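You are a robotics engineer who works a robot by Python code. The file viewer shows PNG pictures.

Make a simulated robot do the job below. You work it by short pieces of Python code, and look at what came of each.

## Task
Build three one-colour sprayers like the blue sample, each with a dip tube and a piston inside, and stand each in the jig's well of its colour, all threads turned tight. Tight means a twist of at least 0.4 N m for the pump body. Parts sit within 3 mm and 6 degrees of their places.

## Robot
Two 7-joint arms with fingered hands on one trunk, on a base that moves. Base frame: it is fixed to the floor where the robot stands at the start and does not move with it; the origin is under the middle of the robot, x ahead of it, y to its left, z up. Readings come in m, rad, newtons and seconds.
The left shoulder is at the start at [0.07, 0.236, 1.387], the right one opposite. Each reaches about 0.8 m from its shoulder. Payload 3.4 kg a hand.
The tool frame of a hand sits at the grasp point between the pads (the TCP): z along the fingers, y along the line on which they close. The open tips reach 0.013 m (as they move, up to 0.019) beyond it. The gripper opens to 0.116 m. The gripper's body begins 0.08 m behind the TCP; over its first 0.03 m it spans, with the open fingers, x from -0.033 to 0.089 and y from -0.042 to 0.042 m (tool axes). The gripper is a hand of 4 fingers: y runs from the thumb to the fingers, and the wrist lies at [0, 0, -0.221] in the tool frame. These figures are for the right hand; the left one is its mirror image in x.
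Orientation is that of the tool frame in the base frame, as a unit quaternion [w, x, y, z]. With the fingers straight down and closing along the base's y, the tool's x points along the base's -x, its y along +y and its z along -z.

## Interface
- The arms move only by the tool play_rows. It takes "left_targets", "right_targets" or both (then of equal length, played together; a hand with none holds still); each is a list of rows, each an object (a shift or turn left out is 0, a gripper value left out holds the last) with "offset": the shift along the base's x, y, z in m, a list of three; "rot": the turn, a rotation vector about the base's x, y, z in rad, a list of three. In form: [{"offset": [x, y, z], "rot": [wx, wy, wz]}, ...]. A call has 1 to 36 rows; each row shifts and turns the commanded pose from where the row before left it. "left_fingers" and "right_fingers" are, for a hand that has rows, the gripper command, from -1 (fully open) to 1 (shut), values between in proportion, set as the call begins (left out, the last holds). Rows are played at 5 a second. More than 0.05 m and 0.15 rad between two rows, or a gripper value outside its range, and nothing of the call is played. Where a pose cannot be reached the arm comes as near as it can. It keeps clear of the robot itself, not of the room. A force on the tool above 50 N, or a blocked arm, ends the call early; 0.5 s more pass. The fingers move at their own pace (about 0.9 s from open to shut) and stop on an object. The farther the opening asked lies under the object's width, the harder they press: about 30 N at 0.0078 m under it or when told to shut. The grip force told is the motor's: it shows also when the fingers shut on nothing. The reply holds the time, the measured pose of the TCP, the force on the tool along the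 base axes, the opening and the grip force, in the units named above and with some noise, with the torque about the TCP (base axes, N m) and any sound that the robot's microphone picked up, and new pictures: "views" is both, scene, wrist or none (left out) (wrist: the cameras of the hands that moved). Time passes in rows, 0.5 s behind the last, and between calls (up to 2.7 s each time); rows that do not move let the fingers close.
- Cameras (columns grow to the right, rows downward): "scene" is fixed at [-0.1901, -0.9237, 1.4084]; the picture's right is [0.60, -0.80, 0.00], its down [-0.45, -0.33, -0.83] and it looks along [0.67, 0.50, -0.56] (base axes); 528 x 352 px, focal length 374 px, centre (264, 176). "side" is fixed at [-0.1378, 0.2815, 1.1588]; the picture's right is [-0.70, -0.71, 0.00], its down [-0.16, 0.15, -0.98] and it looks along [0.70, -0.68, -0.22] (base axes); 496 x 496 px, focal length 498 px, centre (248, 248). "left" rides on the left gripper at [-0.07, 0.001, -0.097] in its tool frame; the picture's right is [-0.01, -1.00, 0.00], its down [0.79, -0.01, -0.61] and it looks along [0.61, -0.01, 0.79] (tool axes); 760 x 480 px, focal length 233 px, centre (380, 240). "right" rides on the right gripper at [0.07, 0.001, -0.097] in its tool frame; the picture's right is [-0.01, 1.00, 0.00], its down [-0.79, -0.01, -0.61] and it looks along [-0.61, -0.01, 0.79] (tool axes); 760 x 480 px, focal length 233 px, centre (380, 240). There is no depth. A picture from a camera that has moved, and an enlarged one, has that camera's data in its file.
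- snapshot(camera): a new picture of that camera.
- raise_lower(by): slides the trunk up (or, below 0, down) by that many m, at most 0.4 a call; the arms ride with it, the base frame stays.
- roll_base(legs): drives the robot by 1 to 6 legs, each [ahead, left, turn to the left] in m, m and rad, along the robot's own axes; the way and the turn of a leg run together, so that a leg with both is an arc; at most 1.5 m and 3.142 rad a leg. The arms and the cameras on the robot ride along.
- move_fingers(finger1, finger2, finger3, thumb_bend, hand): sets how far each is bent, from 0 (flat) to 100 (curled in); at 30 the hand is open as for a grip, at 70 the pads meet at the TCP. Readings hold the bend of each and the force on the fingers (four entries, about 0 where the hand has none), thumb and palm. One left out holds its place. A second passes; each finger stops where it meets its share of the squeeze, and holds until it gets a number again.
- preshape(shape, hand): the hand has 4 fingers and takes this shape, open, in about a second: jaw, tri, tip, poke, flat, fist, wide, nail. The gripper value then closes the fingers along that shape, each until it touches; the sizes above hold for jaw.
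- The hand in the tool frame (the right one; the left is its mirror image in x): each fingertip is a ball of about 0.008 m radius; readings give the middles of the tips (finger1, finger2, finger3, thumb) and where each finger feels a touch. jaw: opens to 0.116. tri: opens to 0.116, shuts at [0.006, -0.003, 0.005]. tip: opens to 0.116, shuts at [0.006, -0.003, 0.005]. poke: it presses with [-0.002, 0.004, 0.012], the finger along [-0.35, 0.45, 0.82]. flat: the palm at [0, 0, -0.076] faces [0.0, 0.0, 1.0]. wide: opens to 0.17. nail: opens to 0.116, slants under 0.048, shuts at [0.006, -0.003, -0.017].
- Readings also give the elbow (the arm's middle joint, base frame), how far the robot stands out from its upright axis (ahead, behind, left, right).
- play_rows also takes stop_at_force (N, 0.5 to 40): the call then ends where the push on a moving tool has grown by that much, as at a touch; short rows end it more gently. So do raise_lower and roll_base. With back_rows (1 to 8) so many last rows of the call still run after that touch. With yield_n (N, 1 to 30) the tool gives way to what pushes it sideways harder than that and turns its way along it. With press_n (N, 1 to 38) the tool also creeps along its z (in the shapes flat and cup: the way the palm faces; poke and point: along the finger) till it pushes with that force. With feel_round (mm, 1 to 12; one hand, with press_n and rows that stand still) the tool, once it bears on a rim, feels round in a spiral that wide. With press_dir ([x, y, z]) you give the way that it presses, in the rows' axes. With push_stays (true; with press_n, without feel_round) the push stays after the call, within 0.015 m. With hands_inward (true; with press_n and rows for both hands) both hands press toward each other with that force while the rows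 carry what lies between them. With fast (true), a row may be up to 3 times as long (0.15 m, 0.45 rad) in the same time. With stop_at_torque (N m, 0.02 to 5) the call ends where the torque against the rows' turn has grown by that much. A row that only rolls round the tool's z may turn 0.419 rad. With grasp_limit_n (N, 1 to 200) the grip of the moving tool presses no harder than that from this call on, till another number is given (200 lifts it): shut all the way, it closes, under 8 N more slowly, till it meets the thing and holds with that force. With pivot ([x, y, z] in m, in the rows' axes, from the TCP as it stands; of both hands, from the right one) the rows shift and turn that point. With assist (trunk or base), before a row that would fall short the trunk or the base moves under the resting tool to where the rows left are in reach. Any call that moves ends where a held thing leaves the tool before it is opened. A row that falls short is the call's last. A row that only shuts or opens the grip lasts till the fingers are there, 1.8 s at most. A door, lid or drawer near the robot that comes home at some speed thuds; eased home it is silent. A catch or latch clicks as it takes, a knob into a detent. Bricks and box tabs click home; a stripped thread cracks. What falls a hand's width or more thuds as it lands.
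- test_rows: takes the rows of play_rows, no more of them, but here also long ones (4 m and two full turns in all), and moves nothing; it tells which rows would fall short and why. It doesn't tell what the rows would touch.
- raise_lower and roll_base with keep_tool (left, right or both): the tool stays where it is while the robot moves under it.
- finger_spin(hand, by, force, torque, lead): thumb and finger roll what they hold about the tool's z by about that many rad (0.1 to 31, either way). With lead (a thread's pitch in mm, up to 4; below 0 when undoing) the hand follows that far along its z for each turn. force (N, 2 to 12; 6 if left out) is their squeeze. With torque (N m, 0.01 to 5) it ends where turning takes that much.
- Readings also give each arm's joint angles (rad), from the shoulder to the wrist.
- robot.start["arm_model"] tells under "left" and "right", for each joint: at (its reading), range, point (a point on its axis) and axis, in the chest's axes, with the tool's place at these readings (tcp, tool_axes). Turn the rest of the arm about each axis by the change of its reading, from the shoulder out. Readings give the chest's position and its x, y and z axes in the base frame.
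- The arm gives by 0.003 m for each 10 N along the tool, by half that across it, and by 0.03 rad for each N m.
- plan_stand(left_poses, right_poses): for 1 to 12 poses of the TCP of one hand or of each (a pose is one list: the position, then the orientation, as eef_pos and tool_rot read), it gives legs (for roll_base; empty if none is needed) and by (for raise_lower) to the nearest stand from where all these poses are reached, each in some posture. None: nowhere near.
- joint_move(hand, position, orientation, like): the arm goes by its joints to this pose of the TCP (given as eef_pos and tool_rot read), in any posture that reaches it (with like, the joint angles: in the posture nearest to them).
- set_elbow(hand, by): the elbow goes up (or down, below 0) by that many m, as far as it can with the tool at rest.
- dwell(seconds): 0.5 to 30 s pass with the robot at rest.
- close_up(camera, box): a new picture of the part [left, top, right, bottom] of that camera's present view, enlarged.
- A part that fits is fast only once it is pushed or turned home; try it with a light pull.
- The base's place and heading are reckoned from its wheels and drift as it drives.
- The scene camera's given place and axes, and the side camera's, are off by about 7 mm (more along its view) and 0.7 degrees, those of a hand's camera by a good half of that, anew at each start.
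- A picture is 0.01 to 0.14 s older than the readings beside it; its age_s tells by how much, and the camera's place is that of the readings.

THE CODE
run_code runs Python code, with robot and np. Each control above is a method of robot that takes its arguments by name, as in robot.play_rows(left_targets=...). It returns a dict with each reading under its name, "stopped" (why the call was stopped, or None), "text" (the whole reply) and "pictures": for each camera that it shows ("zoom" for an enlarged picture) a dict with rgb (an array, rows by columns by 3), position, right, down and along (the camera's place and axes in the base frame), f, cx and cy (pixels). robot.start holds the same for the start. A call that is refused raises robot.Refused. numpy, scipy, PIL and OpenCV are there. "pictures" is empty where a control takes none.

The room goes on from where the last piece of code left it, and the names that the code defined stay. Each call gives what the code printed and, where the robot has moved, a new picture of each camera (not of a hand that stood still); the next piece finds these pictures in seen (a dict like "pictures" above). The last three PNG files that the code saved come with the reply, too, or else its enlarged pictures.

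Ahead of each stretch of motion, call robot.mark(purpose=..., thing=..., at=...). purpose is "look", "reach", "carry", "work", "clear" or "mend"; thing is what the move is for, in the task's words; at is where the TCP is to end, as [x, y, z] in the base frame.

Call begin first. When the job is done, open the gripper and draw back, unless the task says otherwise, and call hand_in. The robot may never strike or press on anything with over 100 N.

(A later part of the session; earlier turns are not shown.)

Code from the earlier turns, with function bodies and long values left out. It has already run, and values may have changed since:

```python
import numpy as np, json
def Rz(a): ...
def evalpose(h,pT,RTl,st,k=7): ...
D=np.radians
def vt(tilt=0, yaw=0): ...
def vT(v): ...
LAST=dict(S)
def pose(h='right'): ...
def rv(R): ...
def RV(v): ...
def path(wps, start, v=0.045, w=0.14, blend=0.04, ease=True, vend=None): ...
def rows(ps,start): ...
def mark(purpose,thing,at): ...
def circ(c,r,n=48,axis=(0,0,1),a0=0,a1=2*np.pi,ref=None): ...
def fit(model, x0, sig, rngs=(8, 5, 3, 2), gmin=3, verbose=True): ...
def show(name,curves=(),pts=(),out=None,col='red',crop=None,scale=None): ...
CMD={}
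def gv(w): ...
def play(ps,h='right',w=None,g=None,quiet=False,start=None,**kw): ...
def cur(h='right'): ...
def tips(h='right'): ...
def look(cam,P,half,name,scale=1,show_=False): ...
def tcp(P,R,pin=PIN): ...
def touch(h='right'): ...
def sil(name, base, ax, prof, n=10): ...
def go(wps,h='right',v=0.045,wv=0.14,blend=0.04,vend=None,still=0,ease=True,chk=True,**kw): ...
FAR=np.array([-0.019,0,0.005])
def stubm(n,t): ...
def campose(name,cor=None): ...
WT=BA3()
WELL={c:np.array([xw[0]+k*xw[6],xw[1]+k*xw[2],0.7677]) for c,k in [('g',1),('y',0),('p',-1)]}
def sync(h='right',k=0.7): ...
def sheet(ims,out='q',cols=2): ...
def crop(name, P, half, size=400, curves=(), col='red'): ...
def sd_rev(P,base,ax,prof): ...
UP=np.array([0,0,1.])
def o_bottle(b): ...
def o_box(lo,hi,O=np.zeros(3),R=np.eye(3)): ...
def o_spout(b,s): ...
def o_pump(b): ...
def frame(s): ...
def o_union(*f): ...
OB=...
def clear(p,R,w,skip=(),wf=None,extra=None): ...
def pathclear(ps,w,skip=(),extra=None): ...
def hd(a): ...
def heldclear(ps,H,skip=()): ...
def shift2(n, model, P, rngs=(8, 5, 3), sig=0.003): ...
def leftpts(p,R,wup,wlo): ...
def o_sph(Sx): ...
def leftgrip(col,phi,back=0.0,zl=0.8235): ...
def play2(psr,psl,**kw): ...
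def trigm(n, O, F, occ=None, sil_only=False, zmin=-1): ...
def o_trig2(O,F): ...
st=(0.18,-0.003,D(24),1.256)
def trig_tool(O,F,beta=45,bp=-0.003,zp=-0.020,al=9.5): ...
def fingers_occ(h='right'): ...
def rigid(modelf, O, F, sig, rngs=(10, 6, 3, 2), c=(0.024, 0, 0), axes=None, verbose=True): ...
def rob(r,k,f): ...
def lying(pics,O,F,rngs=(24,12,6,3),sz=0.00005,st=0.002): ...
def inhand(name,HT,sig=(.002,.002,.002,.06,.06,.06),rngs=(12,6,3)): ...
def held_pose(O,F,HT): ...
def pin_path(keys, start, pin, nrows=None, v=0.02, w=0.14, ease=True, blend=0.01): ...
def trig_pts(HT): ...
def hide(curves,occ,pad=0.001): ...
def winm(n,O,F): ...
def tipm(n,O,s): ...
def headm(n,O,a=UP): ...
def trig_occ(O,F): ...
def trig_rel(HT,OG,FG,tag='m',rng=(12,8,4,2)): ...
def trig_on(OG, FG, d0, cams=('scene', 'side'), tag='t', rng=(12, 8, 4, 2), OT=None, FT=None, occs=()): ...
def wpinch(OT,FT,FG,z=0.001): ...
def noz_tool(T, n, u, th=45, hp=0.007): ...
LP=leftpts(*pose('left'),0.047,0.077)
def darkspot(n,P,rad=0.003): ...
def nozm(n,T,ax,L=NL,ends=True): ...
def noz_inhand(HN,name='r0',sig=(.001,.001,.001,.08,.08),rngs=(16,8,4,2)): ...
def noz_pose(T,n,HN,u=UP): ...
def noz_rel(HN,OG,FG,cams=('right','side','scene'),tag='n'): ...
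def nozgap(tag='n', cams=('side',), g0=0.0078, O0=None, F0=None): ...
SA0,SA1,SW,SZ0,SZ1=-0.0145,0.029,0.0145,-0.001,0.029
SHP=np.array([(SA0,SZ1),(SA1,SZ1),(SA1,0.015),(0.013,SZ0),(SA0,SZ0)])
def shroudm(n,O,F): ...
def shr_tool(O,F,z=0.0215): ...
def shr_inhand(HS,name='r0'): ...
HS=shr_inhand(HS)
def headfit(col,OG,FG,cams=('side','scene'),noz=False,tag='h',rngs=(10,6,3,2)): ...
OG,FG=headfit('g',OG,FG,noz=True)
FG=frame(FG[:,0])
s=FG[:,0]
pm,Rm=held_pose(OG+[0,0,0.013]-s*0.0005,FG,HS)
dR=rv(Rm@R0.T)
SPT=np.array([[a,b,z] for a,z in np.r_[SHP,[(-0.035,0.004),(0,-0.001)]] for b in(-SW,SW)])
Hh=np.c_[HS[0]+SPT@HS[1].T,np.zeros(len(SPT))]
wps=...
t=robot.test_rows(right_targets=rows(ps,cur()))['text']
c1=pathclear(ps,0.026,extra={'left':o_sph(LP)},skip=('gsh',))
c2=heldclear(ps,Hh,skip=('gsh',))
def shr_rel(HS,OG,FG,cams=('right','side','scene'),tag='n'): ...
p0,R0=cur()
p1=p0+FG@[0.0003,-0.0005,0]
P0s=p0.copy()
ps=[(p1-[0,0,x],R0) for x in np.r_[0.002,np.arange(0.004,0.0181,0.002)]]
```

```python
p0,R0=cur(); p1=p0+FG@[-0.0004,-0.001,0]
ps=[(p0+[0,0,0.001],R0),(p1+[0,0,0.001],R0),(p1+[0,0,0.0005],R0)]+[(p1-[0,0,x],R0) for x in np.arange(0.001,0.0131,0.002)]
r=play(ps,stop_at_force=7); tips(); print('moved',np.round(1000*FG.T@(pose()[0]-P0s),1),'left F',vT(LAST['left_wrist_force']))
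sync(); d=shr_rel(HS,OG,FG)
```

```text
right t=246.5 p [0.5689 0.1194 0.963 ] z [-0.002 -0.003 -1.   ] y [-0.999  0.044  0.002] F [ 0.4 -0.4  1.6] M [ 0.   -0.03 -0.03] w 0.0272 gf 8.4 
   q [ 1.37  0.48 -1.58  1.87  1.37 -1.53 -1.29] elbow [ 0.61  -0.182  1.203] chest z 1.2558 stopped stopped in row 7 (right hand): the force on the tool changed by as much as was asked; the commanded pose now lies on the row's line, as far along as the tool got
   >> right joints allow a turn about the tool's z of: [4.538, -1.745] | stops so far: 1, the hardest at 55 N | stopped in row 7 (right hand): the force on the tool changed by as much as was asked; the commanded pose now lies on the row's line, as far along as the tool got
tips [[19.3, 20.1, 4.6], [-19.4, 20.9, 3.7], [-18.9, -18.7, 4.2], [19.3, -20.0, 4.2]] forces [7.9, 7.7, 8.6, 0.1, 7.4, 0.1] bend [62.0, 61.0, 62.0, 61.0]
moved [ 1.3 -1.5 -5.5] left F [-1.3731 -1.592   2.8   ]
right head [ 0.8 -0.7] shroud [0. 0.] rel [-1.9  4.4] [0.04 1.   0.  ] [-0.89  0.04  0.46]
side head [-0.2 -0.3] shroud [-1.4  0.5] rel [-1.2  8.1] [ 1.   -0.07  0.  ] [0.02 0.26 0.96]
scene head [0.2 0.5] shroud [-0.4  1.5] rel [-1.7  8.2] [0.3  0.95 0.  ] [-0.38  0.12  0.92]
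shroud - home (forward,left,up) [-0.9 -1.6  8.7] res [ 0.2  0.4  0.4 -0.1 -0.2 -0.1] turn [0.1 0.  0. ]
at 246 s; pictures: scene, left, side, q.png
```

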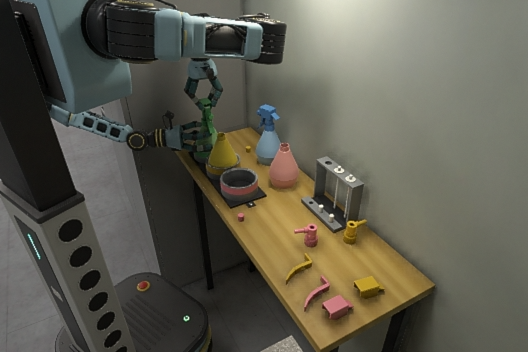

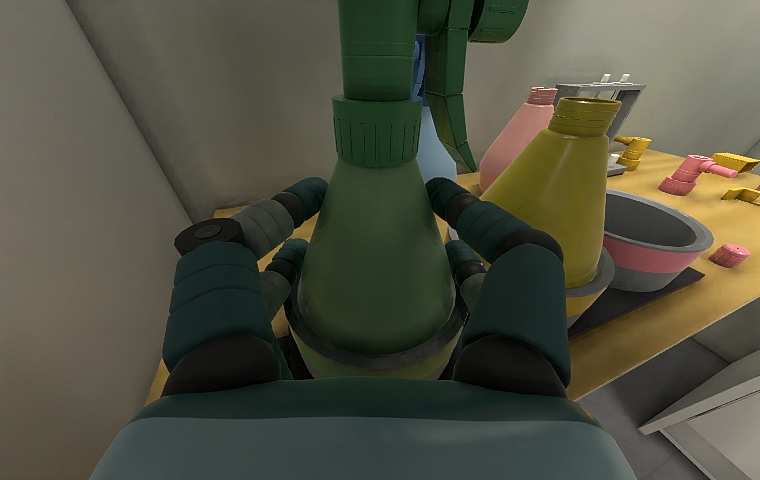

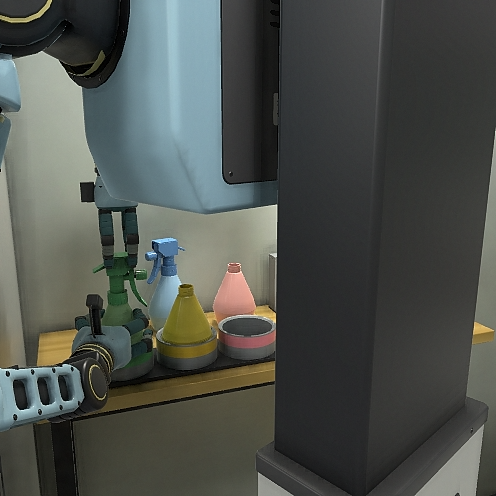

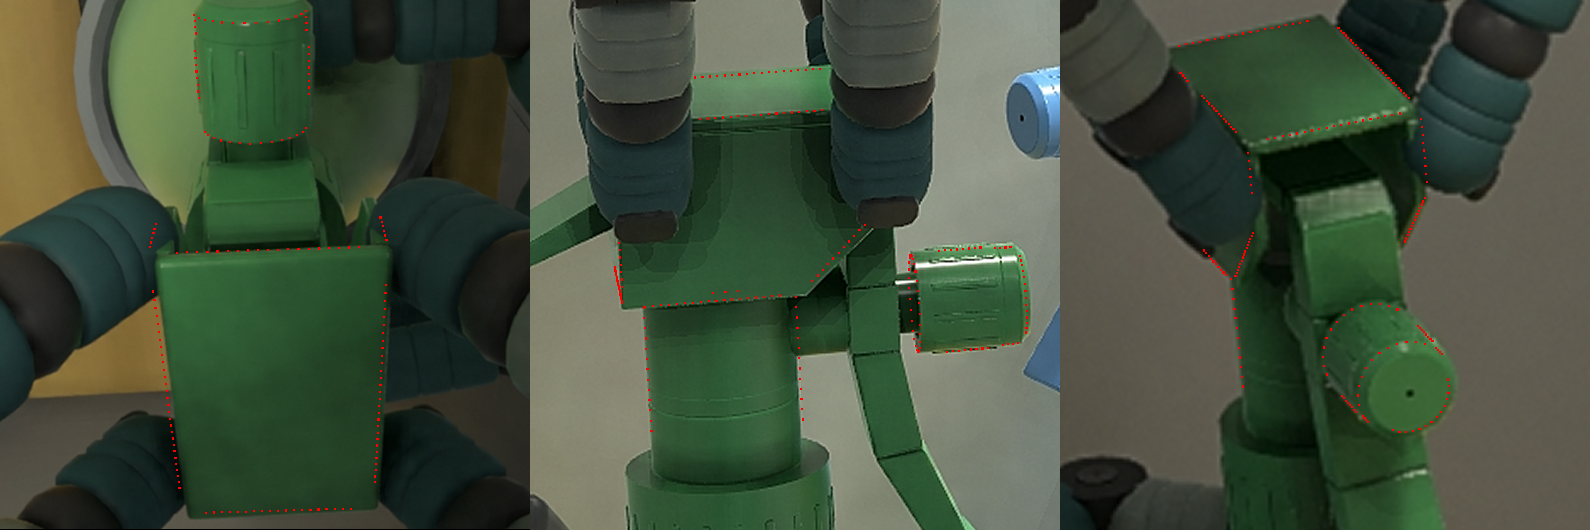

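```python
def shr_seq(keys,d,HS,FG):
    # keys: (forward,left,up of the shroud's lower rim centre relative to home, roll deg); d: measured offset now
    p,R=cur(); O=p+R@HS[0]; F=R@HS[1]; home=O-d; rim=np.array([0,0,SZ0]); out=[]
    for a,l,z,ro in keys:
        Fk=RV(FG[:,0]*D(ro))@FG; Ok=home+FG@(rim+np.array([a,l,z])/1000)-Fk@rim; out.append(held_pose(Ok,Fk,HS))
    return out
d0=d+FG@[0,-0.0002,0]
ps=shr_seq([(-1,-2,9.5,2.5),(-1,-2,8.6,5.5),(-1,-0.5,8.4,5.5),(-1,1.0,8.4,5.5),(-1,1.4,8.0,4.5),(-1,1.4,7.0,2.5),(-1,1.2,5.8,0.5),(-0.5,0.5,4.5,0)],d0,HS,FG)
print([round(1000*np.linalg.norm(b[0]-a[0]),1) for a,b in zip([cur()]+ps,ps)])
r=play(ps,stop_at_force=6); tips(); print('moved',np.round(1000*FG.T@(pose()[0]-P0s),1),'left F',vT(LAST['left_wrist_force']))
sync(); d=shr_rel(HS,OG,FG)
```

```text
[np.float64(1.5), np.float64(1.7), np.float64(1.5), np.float64(1.5), np.float64(0.9), np.float64(1.3), np.float64(1.4), np.float64(1.5)]
right t=249.5 p [0.5725 0.1193 0.9557] z [-0.006 -0.005 -1.   ] y [-0.999  0.046  0.006] F [-0.9 -0.1 -0.1] M [ 0.02 -0.01 -0.01] w 0.0268 gf 9.3 
   q [ 1.36  0.49 -1.58  1.86  1.36 -1.52 -1.3 ] elbow [ 0.61  -0.182  1.201] chest z 1.2559 stopped None
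   >> right joints allow a turn about the tool's z of: [4.538, -1.571] | stops so far: 1, the hardest at 55 N
   err mm [ 1.3  0.5 -3.1] rot [-0.002  0.003 -0.001]
tips [[19.3, 20.1, 4.6], [-19.4, 20.9, 3.7], [-18.9, -18.7, 4.2], [19.3, -20.0, 4.2]] forces [8.2, 7.9, 7.7, 0.1, 7.1, 0.0] bend [62.0, 61.0, 62.0, 61.0]
moved [  1.2   2.1 -12.8] left F [ 1.1258 -0.814   3.6   ]
right head [1.8 0.2] shroud [0. 0.] rel [0.3 0.5] [-0.01  1.    0.  ] [-0.88 -0.01  0.48]
side head [-0.3 -0.2] shroud [-0.1  0.9] rel [0.1 3.1] [ 1.   -0.07  0.  ] [0.02 0.26 0.96]
scene head [0.4 0.4] shroud [-1.1  1.3] rel [0.6 2.5] [0.3  0.95 0.  ] [-0.38  0.12  0.92]
shroud - home (forward,left,up) [0.5 0.4 2.9] res [ 0.1  0.5  0.4 -0.2 -0.  -0. ] turn [-0.1 -0.  -0. ]
at 250 s; pictures: scene, right, left, side, q.png
```

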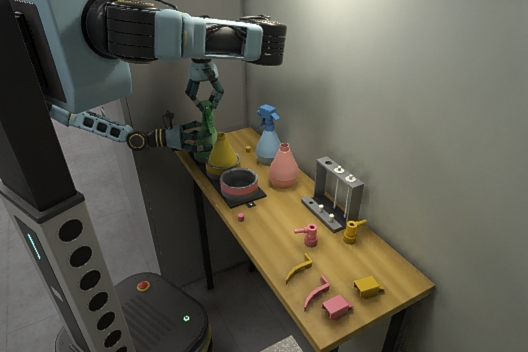

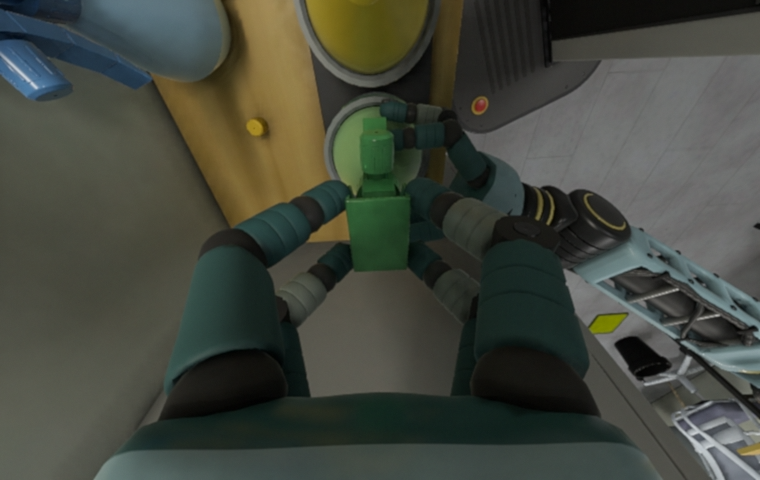

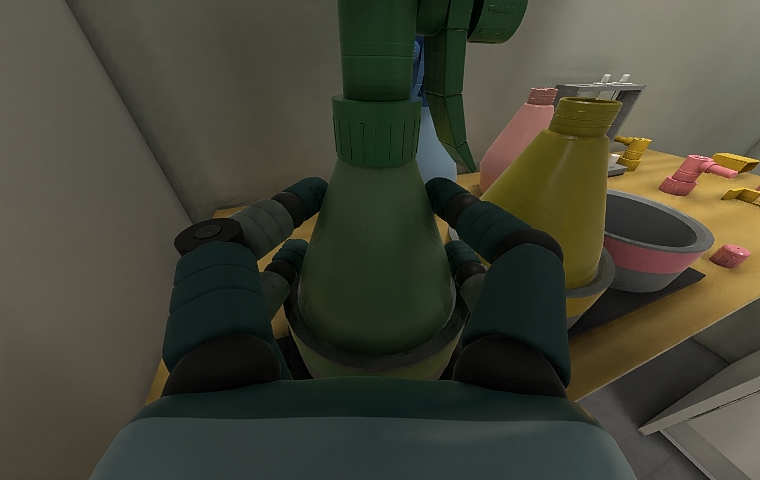

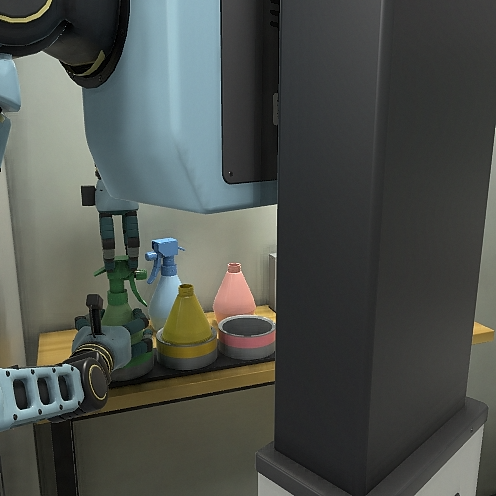

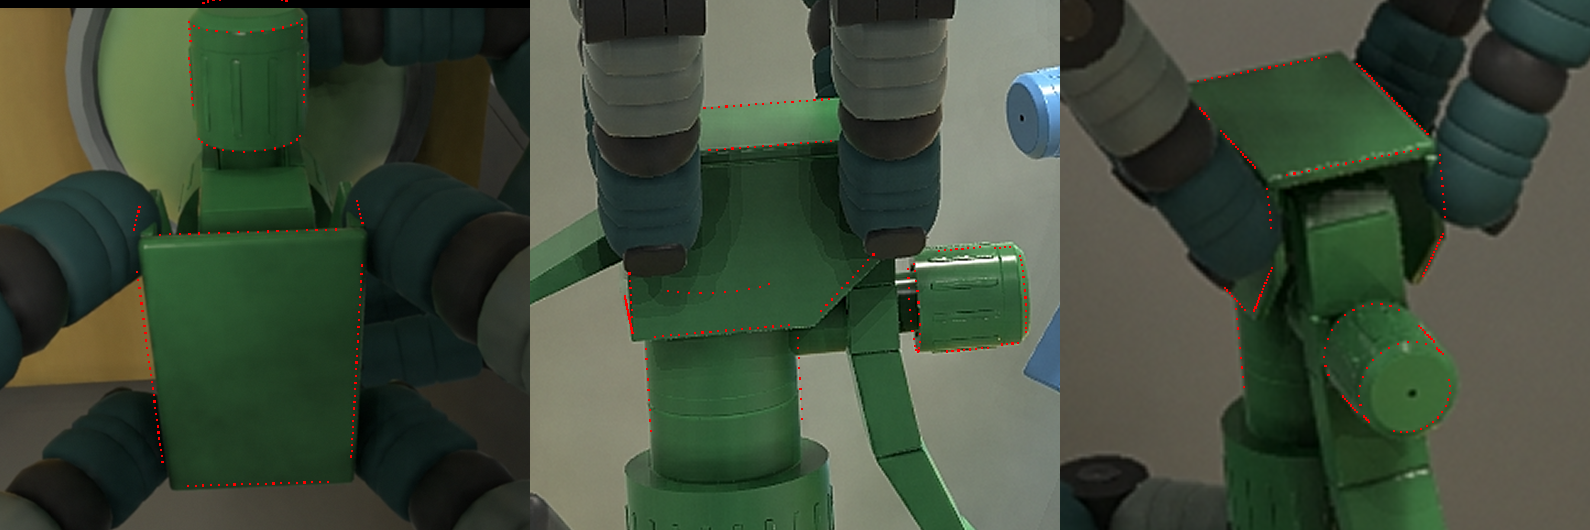

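```python
p0,R0=cur(); p1=p0+FG@[-0.0003,-0.0008,0]
ps=[(p1-[0,0,x],R0) for x in np.arange(0.001,0.0091,0.001)]
r=play(ps,stop_at_force=12); tips(); touch(); print('moved',np.round(1000*FG.T@(pose()[0]-p0),1),'left F',vT(LAST['left_wrist_force']))
sync(); d=shr_rel(HS,OG,FG)
```

```text
right t=251.9 p [0.5697 0.1197 0.9521] z [-0.007 -0.003 -1.   ] y [-0.999  0.046  0.007] F [-0.5  0.6 11.9] M [-0.    0.09  0.  ] w 0.0271 gf 8.9 
   q [ 1.35  0.49 -1.59  1.85  1.35 -1.51 -1.3 ] elbow [ 0.612 -0.18   1.201] chest z 1.2556 stopped None
   >> right joints allow a turn about the tool's z of: [4.538, -1.571] | heard: snap | stops so far: 1, the hardest at 55 N
   err mm [-1.6  0.2  4.5] rot [ 0.002  0.002 -0.001]
tips [[19.3, 20.1, 4.6], [-19.0, 19.6, 3.8], [-19.0, -19.8, 3.6], [19.3, -20.0, 4.2]] forces [9.5, 8.5, 8.5, 0.1, 8.3, 0.1] bend [62.0, 62.0, 62.0, 61.0]
{'right_touch': [[0.0179, 0.014, 0.0053], [-0.0197, 0.0149, 0.0046], [-0.0183, -0.0137, 0.0038], [0.0194, -0.015, 0.0041]]}
moved [-0.5 -2.4 -4.5] left F [ 1.9083 -0.3582  2.    ]
right head [-0.3 -0. ] shroud [0. 0.] rel [ 0.4 -1.8] [0.02 1.   0.  ] [-0.87  0.02  0.5 ]
side head [-0.3 -0.3] shroud [0.4 3.5] rel [ 0.2 -0.3] [ 1.   -0.07  0.  ] [0.02 0.26 0.96]
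scene head [0.2 0.3] shroud [0.1 3.4] rel [-0.1 -0.6] [0.3  0.95 0.  ] [-0.38  0.12  0.92]
shroud - home (forward,left,up) [ 0.8  0.1 -0.6] res [-0.3  0.8  0.5 -0.2  0.4 -0.2] turn [-0.1  0.  -0. ]
at 252 s; pictures: scene, right, side, q.png
```

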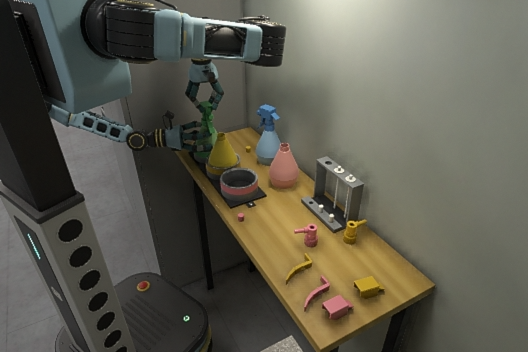

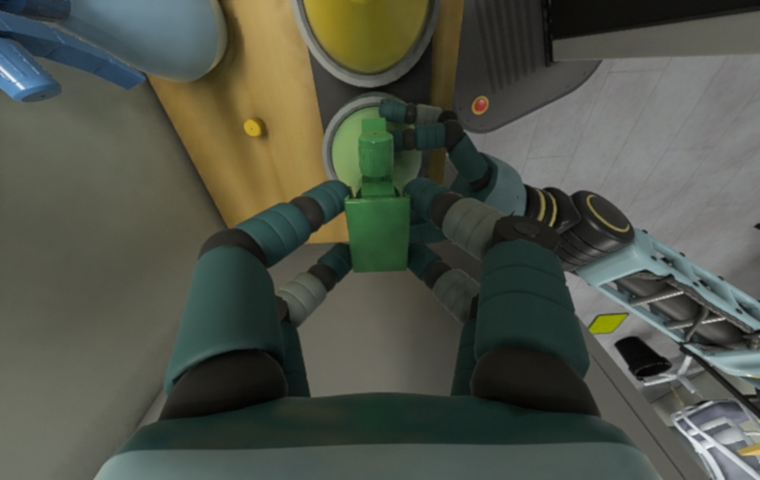

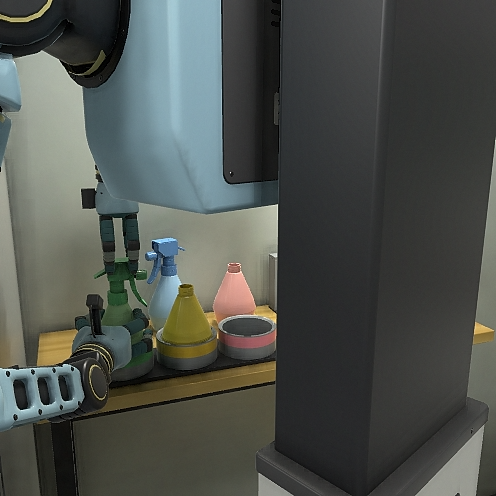

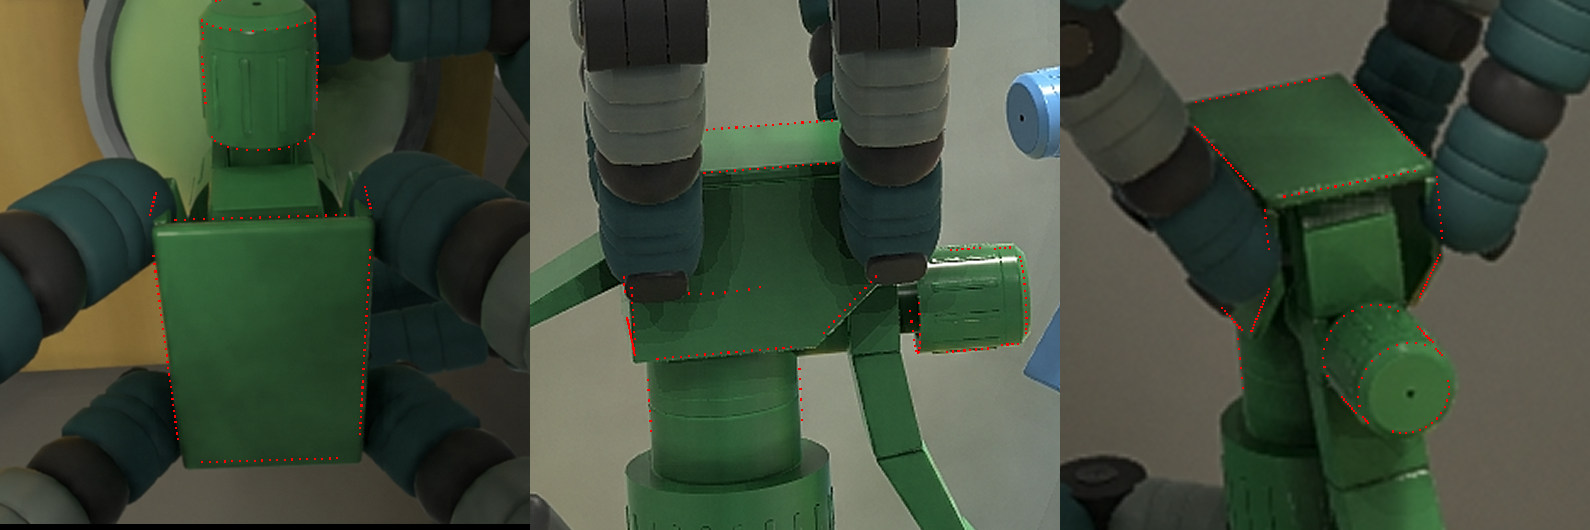

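```python
p0,R0=cur(); ps=[(p0+[0,0,x],R0) for x in(0.002,0.004,0.0055,0.0065)]
r=play(ps); tips(); print('left F',vT(LAST['left_wrist_force'])); CMD['right']=None; d=shr_rel(HS,OG,FG,cams=('side','scene'))
```

```text
right t=253.3 p [0.5711 0.1205 0.9543] z [-0.007 -0.007 -1.   ] y [-0.999  0.044  0.007] F [-1.1  0.1 -3.9] M [0.02 0.03 0.02] w 0.027 gf 8.9 
   q [ 1.35  0.48 -1.59  1.85  1.36 -1.52 -1.3 ] elbow [ 0.61  -0.183  1.199] chest z 1.2557 stopped None
   >> right joints allow a turn about the tool's z of: [4.538, -1.571] | stops so far: 1, the hardest at 55 N
   err mm [ 0.9  0.9 -3. ] rot [-0.003  0.002  0.001]
tips [[19.3, 20.1, 4.6], [-19.0, 19.6, 3.8], [-19.0, -19.8, 3.6], [19.3, -20.0, 4.2]] forces [8.1, 7.5, 7.3, 0.0, 7.3, 0.0] bend [62.0, 62.0, 62.0, 61.0]
left F [0.9444 0.09   2.5   ]
side head [-0.5  0.2] shroud [0.7 0.4] rel [-0.1 -0.3] [ 1.   -0.07  0.  ] [0.02 0.26 0.96]
scene head [1. 1.] shroud [0.6 0.3] rel [ 0.1 -0.8] [0.3  0.95 0.  ] [-0.38  0.12  0.92]
shroud - home (forward,left,up) [ 0.   0.1 -0.6] res [ 0.1 -0.2  0.   0.2] turn [-0.2 -0.2  0. ]
at 253 s; pictures: scene, side, q.png
```

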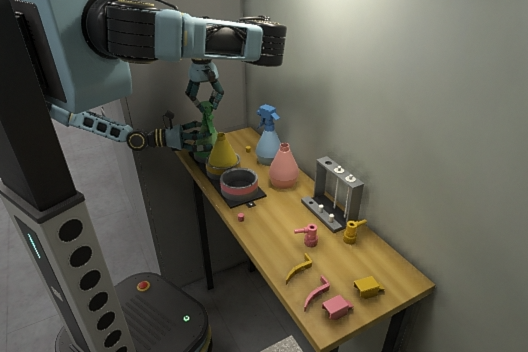

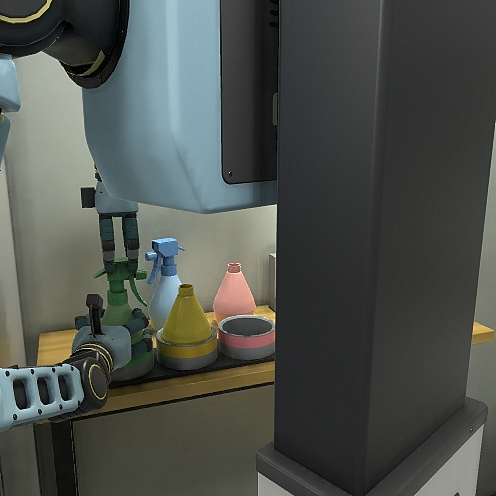

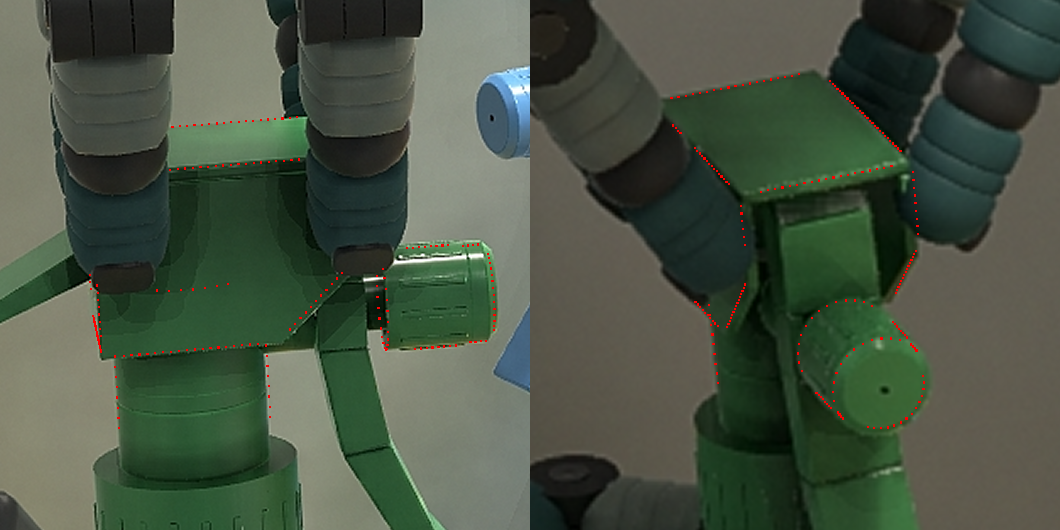

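```python
def o_done(col,sdeg):
    b=WELL[col]; O=b+[0,0,0.161]; F=frame(hd(D(sdeg)))
    return o_union(o_bottle(b),o_pump(b+[0,0,.117]),o_trig2(O,F),o_box([-.0145,-.0145,-.001],[.029,.0145,.029],O,F),o_box([-.036,-.008,.002],[-.014,.008,.016],O,F),lambda P:sd_rev(P,O,F[:,0],[(0,.0084),(.049,.0084)]))
def o_head(col,sdeg,trig=True):
    b=WELL[col]; O=b+[0,0,0.161]; F=frame(hd(D(sdeg)))
    return o_union(o_bottle(b),o_pump(b+[0,0,.117]),o_spout(b+[0,0,.117],F[:,0]),*([o_trig2(O,F)] if trig else []))
OBs=dict(OB)
for col,nb in(('y','g'),('p','y')):
    print('==',col)
    for phi in(-20,-12,-5,0,10):
        pl,Rl=leftgrip(col,phi,-0.0015,0.8245); H=leftpts(pl,Rl,0.092,0.092)
        iks_=[evalpose('left',pl,Rl,(0.18,-0.003,D(24),z))[0] for z in(1.2,1.256,1.31)]
        nbc=[round(1000*(o_done(nb,a)(H[:,:3])-H[:,3]).min()) for a in(0,180)]
        tr=[round(1000*min((lambda H:(o_trig2(WELL[col]+[0,0,0.1605]+hd(D(sd))*dd,frame(hd(D(sd))))(H[:,:3])-H[:,3]).min())(leftpts(pl,Rl,w,0.082)) for w in(0.092,0.075,0.06,0.046) for dd in(0.015,0))) for sd in(-100,-90,-80,-70,-60)]
        print('phi',phi,'ik',np.round(iks_,2),'neighbour',nbc,'trigger',tr)
    for sd in(-100,-90,-80,-70,-60):
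        O=WELL[col]+[0,0,0.161]; F=frame(hd(D(sd)))
        print('s',sd,'trig',[round(evalpose('right',*trig_tool(O+F[:,0]*0.03,F),(0.18,-0.003,D(24),z))[0],2) for z in(1.2,1.256,1.31)],
          'noz',[[round(evalpose('right',*noz_tool(O+F[:,0]*0.067,-F[:,0],UP,th),(0.18,-0.003,D(24),z))[0],2) for z in(1.2,1.256,1.31)] for th in(20,45)])
```

```text
== y
phi -20 ik [0.71 0.62 0.44] neighbour [-2, -2] trigger [2, 3, 8, 14, 19]
phi -12 ik [0.64 0.55 0.4 ] neighbour [5, 5] trigger [2, 2, 4, 10, 15]
phi -5 ik [0.57 0.48 0.26] neighbour [9, 9] trigger [2, 2, 2, 5, 12]
phi 0 ik [0.5  0.41 0.14] neighbour [10, 10] trigger [2, 2, 2, 3, 8]
phi 10 ik [ 0.34  0.18 -0.19] neighbour [10, 10] trigger [2, 2, 2, 2, 3]
s -100 trig [np.float64(0.08), np.float64(0.18), np.float64(0.39)] noz [[np.float64(0.22), np.float64(0.39), np.float64(0.59)], [np.float64(-0.01), np.float64(0.12), np.float64(0.28)]]
s -90 trig [np.float64(-0.01), np.float64(0.14), np.float64(0.31)] noz [[np.float64(0.36), np.float64(0.52), np.float64(0.72)], [np.float64(0.12), np.float64(0.24), np.float64(0.39)]]
s -80 trig [np.float64(-0.08), np.float64(0.08), np.float64(0.26)] noz [[np.float64(0.51), np.float64(0.67), np.float64(0.79)], [np.float64(0.27), np.float64(0.38), np.float64(0.52)]]
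s -70 trig [np.float64(-0.13), np.float64(0.04), np.float64(0.22)] noz [[np.float64(0.64), np.float64(0.65), np.float64(0.71)], [np.float64(0.41), np.float64(0.52), np.float64(0.65)]]
s -60 trig [np.float64(-0.14), np.float64(0.02), np.float64(0.21)] noz [[np.float64(0.56), np.float64(0.6), np.float64(0.6)], [np.float64(0.56), np.float64(0.66), np.float64(0.8)]]
== p
phi -20 ik [ 0.31  0.14 -0.3 ] neighbour [-2, -2] trigger [2, 3, 8, 14, 19]
phi -12 ik [ 0.17 -0.01 -9.  ] neighbour [5, 5] trigger [2, 2, 4, 10, 15]
phi -5 ik [ 0.02 -0.19 -9.  ] neighbour [9, 9] trigger [2, 2, 2, 5, 12]
phi 0 ik [-0.1 -0.3 -9. ] neighbour [10, 10] trigger [2, 2, 2, 3, 8]
phi 10 ik [-0.3 -9.  -9. ] neighbour [10, 10] trigger [2, 2, 2, 2, 3]
s -100 trig [np.float64(-0.21), np.float64(-0.03), np.float64(0.16)] noz [[np.float64(0.41), np.float64(0.58), np.float64(0.47)], [np.float64(0.14), np.float64(0.25), np.float64(0.4)]]
s -90 trig [np.float64(-0.25), np.float64(-0.06), np.float64(0.13)] noz [[np.float64(0.55), np.float64(0.71), np.float64(0.54)], [np.float64(0.26), np.float64(0.37), np.float64(0.52)]]
s -80 trig [np.float64(-0.27), np.float64(-0.08), np.float64(0.12)] noz [[np.float64(0.69), np.float64(0.82), np.float64(0.79)], [np.float64(0.39), np.float64(0.5), np.float64(0.53)]]
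s -70 trig [np.float64(-0.25), np.float64(-0.06), np.float64(0.13)] noz [[np.float64(0.72), np.float64(0.62), np.float64(0.68)], [np.float64(0.52), np.float64(0.49), np.float64(0.59)]]
s -60 trig [np.float64(-0.21), np.float64(-0.03), np.float64(0.16)] noz [[np.float64(0.41), np.float64(0.6), np.float64(0.56)], [np.float64(0.52), np.float64(0.61), np.float64(0.74)]]
at 253 s; pictures: none, as the robot has not moved
```

```python
OB=dict(OBs)
for gs in(0,180):
  OB['gbot']=o_done('g',gs); OB['ybot']=o_head('y',-80)
  for th in(0,15,25,35,45):
    out=[]
    for uh in range(-180,180,15):
        p,R=noz_tool(WT['ynoz'],-UP,hd(D(uh)),th); c=clear(p,R,0.025,('ynoz','table')); k=min(c,key=c.get)
        if c[k]>0.004: out.append((uh,round(1000*c[k]),k,round(evalpose('right',p,R,st)[0],2)))
    print('green at',gs,'th',th,[o for o in out if o[3]>0.1])
OB=dict(OBs)
```

```text
green at 0 th 0 [(-120, 11, 'sample', np.float64(0.38)), (-105, 12, 'sample', np.float64(0.4)), (-30, 10, 'sample', np.float64(0.52)), (-15, 10, 'sample', np.float64(0.54))]
green at 0 th 15 [(105, 8, 'sample', np.float64(0.37)), (120, 7, 'sample', np.float64(0.43))]
green at 0 th 25 [(105, 9, 'sample', np.float64(0.18)), (120, 8, 'sample', np.float64(0.33))]
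green at 0 th 35 [(120, 9, 'sample', np.float64(0.15))]
green at 0 th 45 []
green at 180 th 0 [(-120, 11, 'sample', np.float64(0.38)), (-105, 12, 'sample', np.float64(0.4)), (-30, 10, 'sample', np.float64(0.52)), (-15, 10, 'sample', np.float64(0.54))]
green at 180 th 15 [(105, 8, 'sample', np.float64(0.37)), (120, 7, 'sample', np.float64(0.43))]
green at 180 th 25 [(105, 9, 'sample', np.float64(0.18)), (120, 8, 'sample', np.float64(0.33))]
green at 180 th 35 [(120, 9, 'sample', np.float64(0.15))]
green at 180 th 45 []
at 253 s; pictures: none, as the robot has not moved
```

```python
sync('left'); plc,Rlc=cur('left'); pyl,Ryl=leftgrip('y',-12,0.11,0.8265)
wl=[(plc-Rlc[:,2]*0.095+[0,0,0.002],Rlc),(pyl,Ryl)]
bl=[cur('left')]*2+path(wl,cur('left'),v=0.035,blend=0.035)
p0,R0=cur(); A=np.array([OG[0],OG[1],0.]); p1=p0-[0,0,0.0008]; ang=D(-180+92.1)
n=13; prof=np.ones(n); prof[0]=.4; prof[1]=.8; prof[-1]=.4; prof[-2]=.8
ar=[(p1,R0)]*6+[(A+Rz(t)@(p1-A),Rz(t)@R0) for t in ang*np.cumsum(prof)/prof.sum()]
bl+=[bl[-1]]*(len(ar)-len(bl)); print(len(ar),len(bl))
hs=[np.degrees(np.arctan2(*((R@R0.T@s)[[1,0]]))) for p,R in ar]
print([round(1000*min((f(H[:,:3])-H[:,3]).min() for f in(o_done('g',h_),OB['ybot'],OB['wells']))) for h_,H in zip(hs,[leftpts(*q,0.092,0.092) for q in bl])])
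t=robot.test_rows(right_targets=rows(ar,cur()),left_targets=rows(bl,cur('left')))['text']; print(t.split('\n')[0])
if 'every row' in t:
    mark('work','green sprayer',ar[-1][0])
    r=play2(ar,bl,left_fingers=gv(0.092)); tips(); sync(); sync('left')
```

```text
19 19
[4, 4, 5, 7, 24, 33, 24, 25, 31, 37, 40, 40, 40, 40, 40, 40, 40, 40, 40]
every row is in reach
right t=258.8 p [0.5651 0.1274 0.9544] z [-0.007  0.005 -1.   ] y [0.008 1.    0.005] F [ 0.4 -0.2 -0.1] M [-0.06 -0.01 -0.02] w 0.0269 gf 9.0 
   q [ 1.25  0.46 -1.48  1.86  1.29 -1.59  0.23] elbow [ 0.607 -0.177  1.173] chest z 1.2543 stopped None
   >> left joints allow a turn about the tool's z of: [3.142, -2.443] | right joints allow a turn about the tool's z of: [2.967, -3.142] | stops so far: 1, the hardest at 55 N
left t=258.8 p [0.4605 0.0358 0.8475] z [ 0.978 -0.21  -0.003] y [ 0.21   0.978 -0.005] F [ 0.   0.  -0.2] M [0.01 0.02 0.01] w 0.0937 gf 0.1 
   q [-0.45  0.26 -0.95  1.59  0.59  0.61  0.85] elbow [0.039 0.242 1.006] chest z 1.2543 stopped None
   >> left joints allow a turn about the tool's z of: [3.142, -2.443] | right joints allow a turn about the tool's z of: [2.967, -3.142] | stops so far: 1, the hardest at 55 N
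tips [[19.3, 20.1, 4.6], [-19.0, 19.6, 3.8], [-19.0, -19.8, 3.6], [19.2, -21.4, 3.9]] forces [7.7, 7.3, 7.3, 0.0, 7.4, 0.0] bend [62.0, 62.0, 62.0, 61.0]
at 259 s; pictures: scene, right, left, side
```

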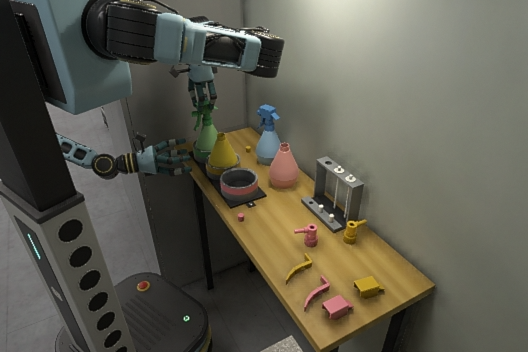

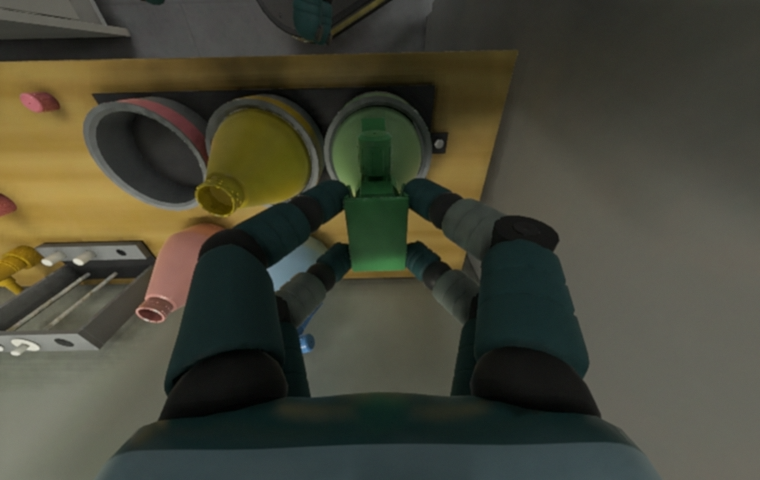

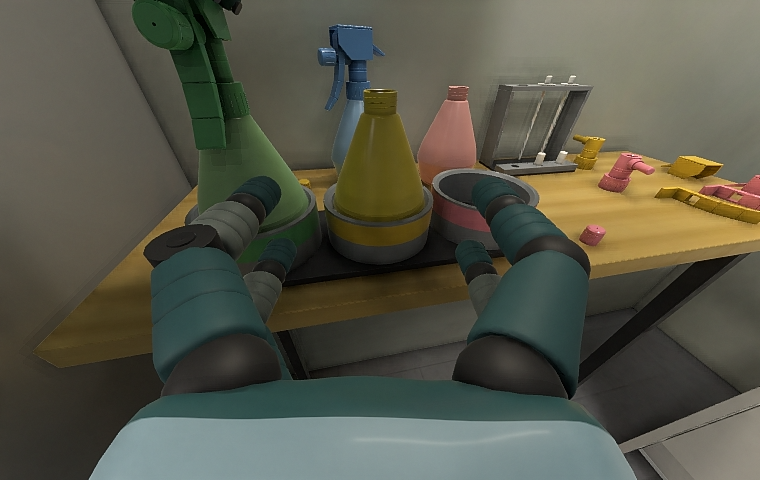

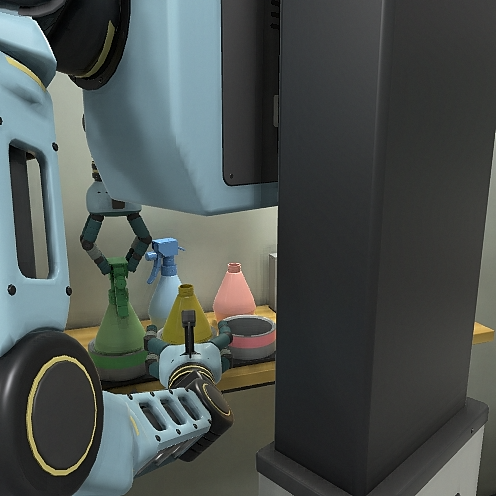

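```python
OB['gbot']=o_done('g',180); p0,R0=cur(); Rv=vt(0,0); TB=WT['t2']; pg=np.r_[tcp(TB,Rv,FAR)[:2],0.906]; pre=pg+[0,0,0.022]
wps=[(p0+[0,0,0.035],R0),(np.array([0.63,-0.10,1.0]),Rv),(pre+[-0.01,0.01,0.04],Rv),(pre,Rv)]
ps=[(p0,R0)]+path(wps,cur(),blend=[0.02,0.06,0.03,0]); t=robot.test_rows(right_targets=rows(ps,cur()))['text']; c1=pathclear(ps,0.04); print(len(ps),c1,t.split('\n')[0])
if 'every row' in t and min(c1.values())>=4:
    mark('clear','green sprayer',p0+[0,0,0.03]); play(ps[:1],w=0.04,quiet=True)
    mark('reach','dip tube',pg); play(ps[1:]); sync()
    look('right',TB,0.025,'r0',show_=True); look('scene',TB,0.035,'c0',show_=True)
```

```text
16 {'wall': 11, 'gbot': 5, 'rack': 24} every row is in reach
right t=264.0 p [ 0.7394 -0.3077  0.9283] z [ 0.005 -0.003 -1.   ] y [-0.006  1.    -0.003] F [ 0.6 -1.1 -0.4] M [-0.01 -0.02 -0.02] w 0.0401 gf 0.0 
   q [ 1.04  1.58 -1.37  1.69  1.53 -1.25 -1.03] elbow [ 0.476 -0.429  1.248] chest z 1.2574 stopped None
   >> right joints allow a turn about the tool's z of: [4.014, -1.92] | stops so far: 1, the hardest at 55 N
   err mm [-1.   0.   0.3] rot [-0.003 -0.005  0.006]
at 264 s; pictures: scene, right, left, side, r0.png, c0.png
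```

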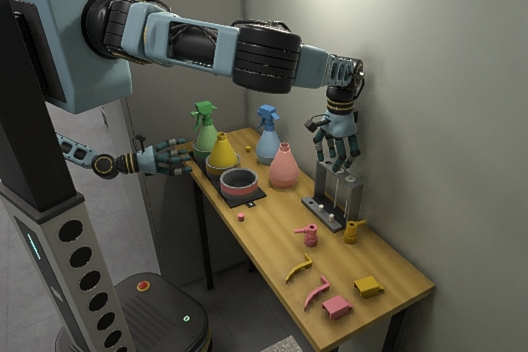

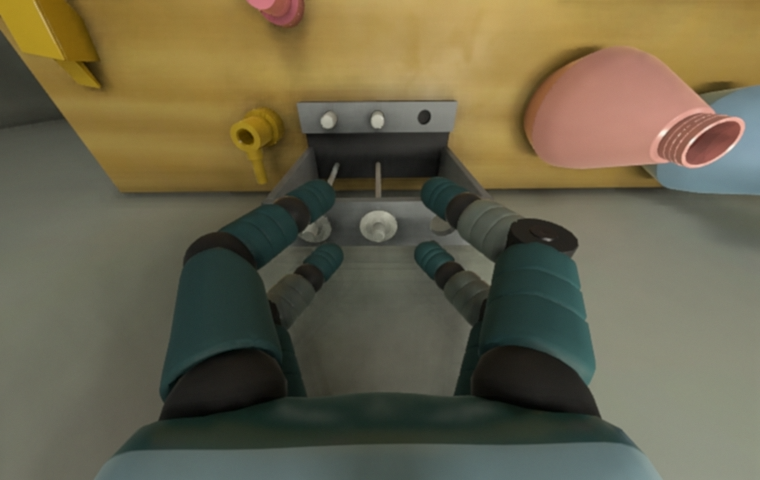

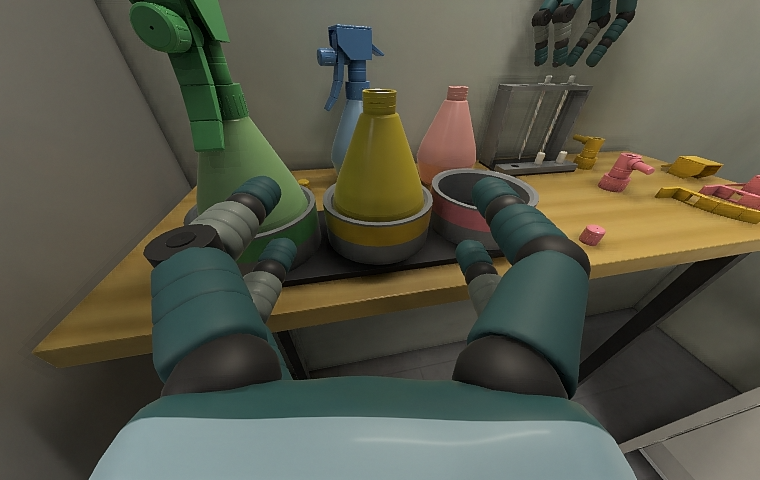

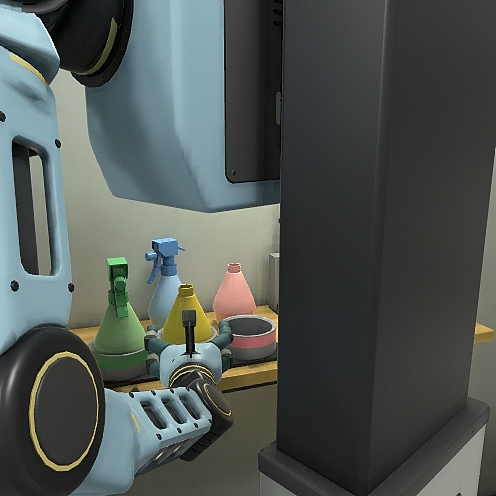

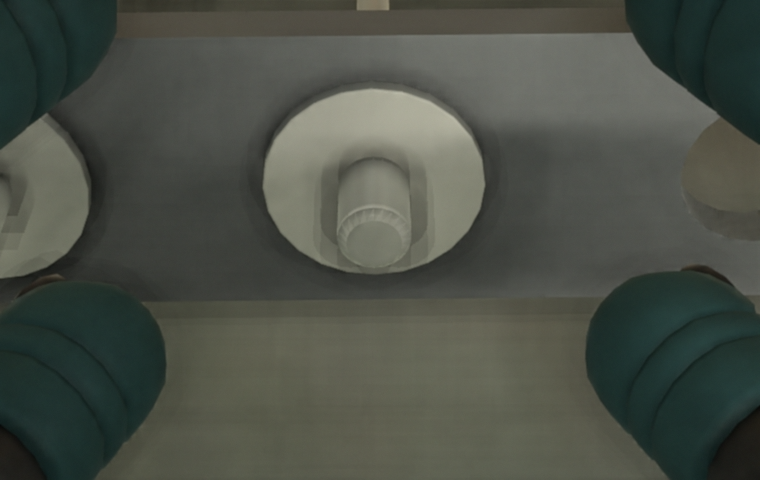

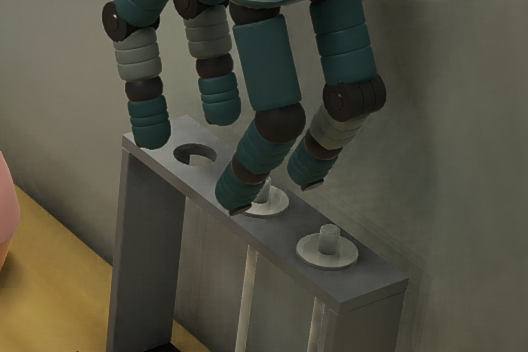

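```python
def stub_meas(TB,name='r0',rngs=(20,10,5,3),sz=0.0005):
    look('right',TB,0.025,name); occ=fingers_occ(); m0=hide(stubm(name,TB),occ,-0.001)
    x=fit(lambda x:[(n,C+x) for n,C in m0],np.zeros(3),[.003,.003,sz],rngs=rngs); p,R=cur(); print('stub top',TB+x,'in tool',np.round(1000*R.T@(TB+x-p),1)); show(name,[C+x for _,C in m0]); return TB+x
T1=stub_meas(TB); pg=np.r_[tcp(T1,Rv,FAR)[:2],0.906]
r=go([(pg,Rv)],v=0.012,w=0.015); sync(); T2=stub_meas(T1); tips()
```

```text
fit [ 0.0004 -0.      0.0001] inliers 0.93
stub top [ 0.7598 -0.3077  0.9028] in tool [-20.1  -0.1  25.4]
right t=265.5 p [ 0.7416 -0.3088  0.9041] z [-0.001 -0.004 -1.   ] y [ 0.004  1.    -0.004] F [0.4 0.3 0.9] M [ 0.03 -0.01 -0.02] w 0.0146 gf 0.1 
   q [ 1.    1.54 -1.39  1.65  1.52 -1.19 -1.03] elbow [ 0.481 -0.424  1.242] chest z 1.2574 stopped None
   >> right joints allow a turn about the tool's z of: [4.014, -1.92] | stops so far: 1, the hardest at 55 N
   err mm [ 0.7 -1.1 -1.9] rot [-0.004  0.001 -0.004]
fit [-0.0002 -0.0001  0.0006] inliers 0.75
stub top [ 0.7597 -0.3079  0.9034] in tool [-18.3   0.6   1.3]
tips [[20.2, 15.6, 5.1], [-18.5, 16.1, 4.3], [-18.6, -16.3, 5.3], [18.8, -14.1, 4.7]] forces [0.0, 0.7, 0.5, 0.1, 0.1, 0.0] bend [65.0, 64.0, 64.0, 65.0]
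at 265 s; pictures: scene, right, side, r0.png
```

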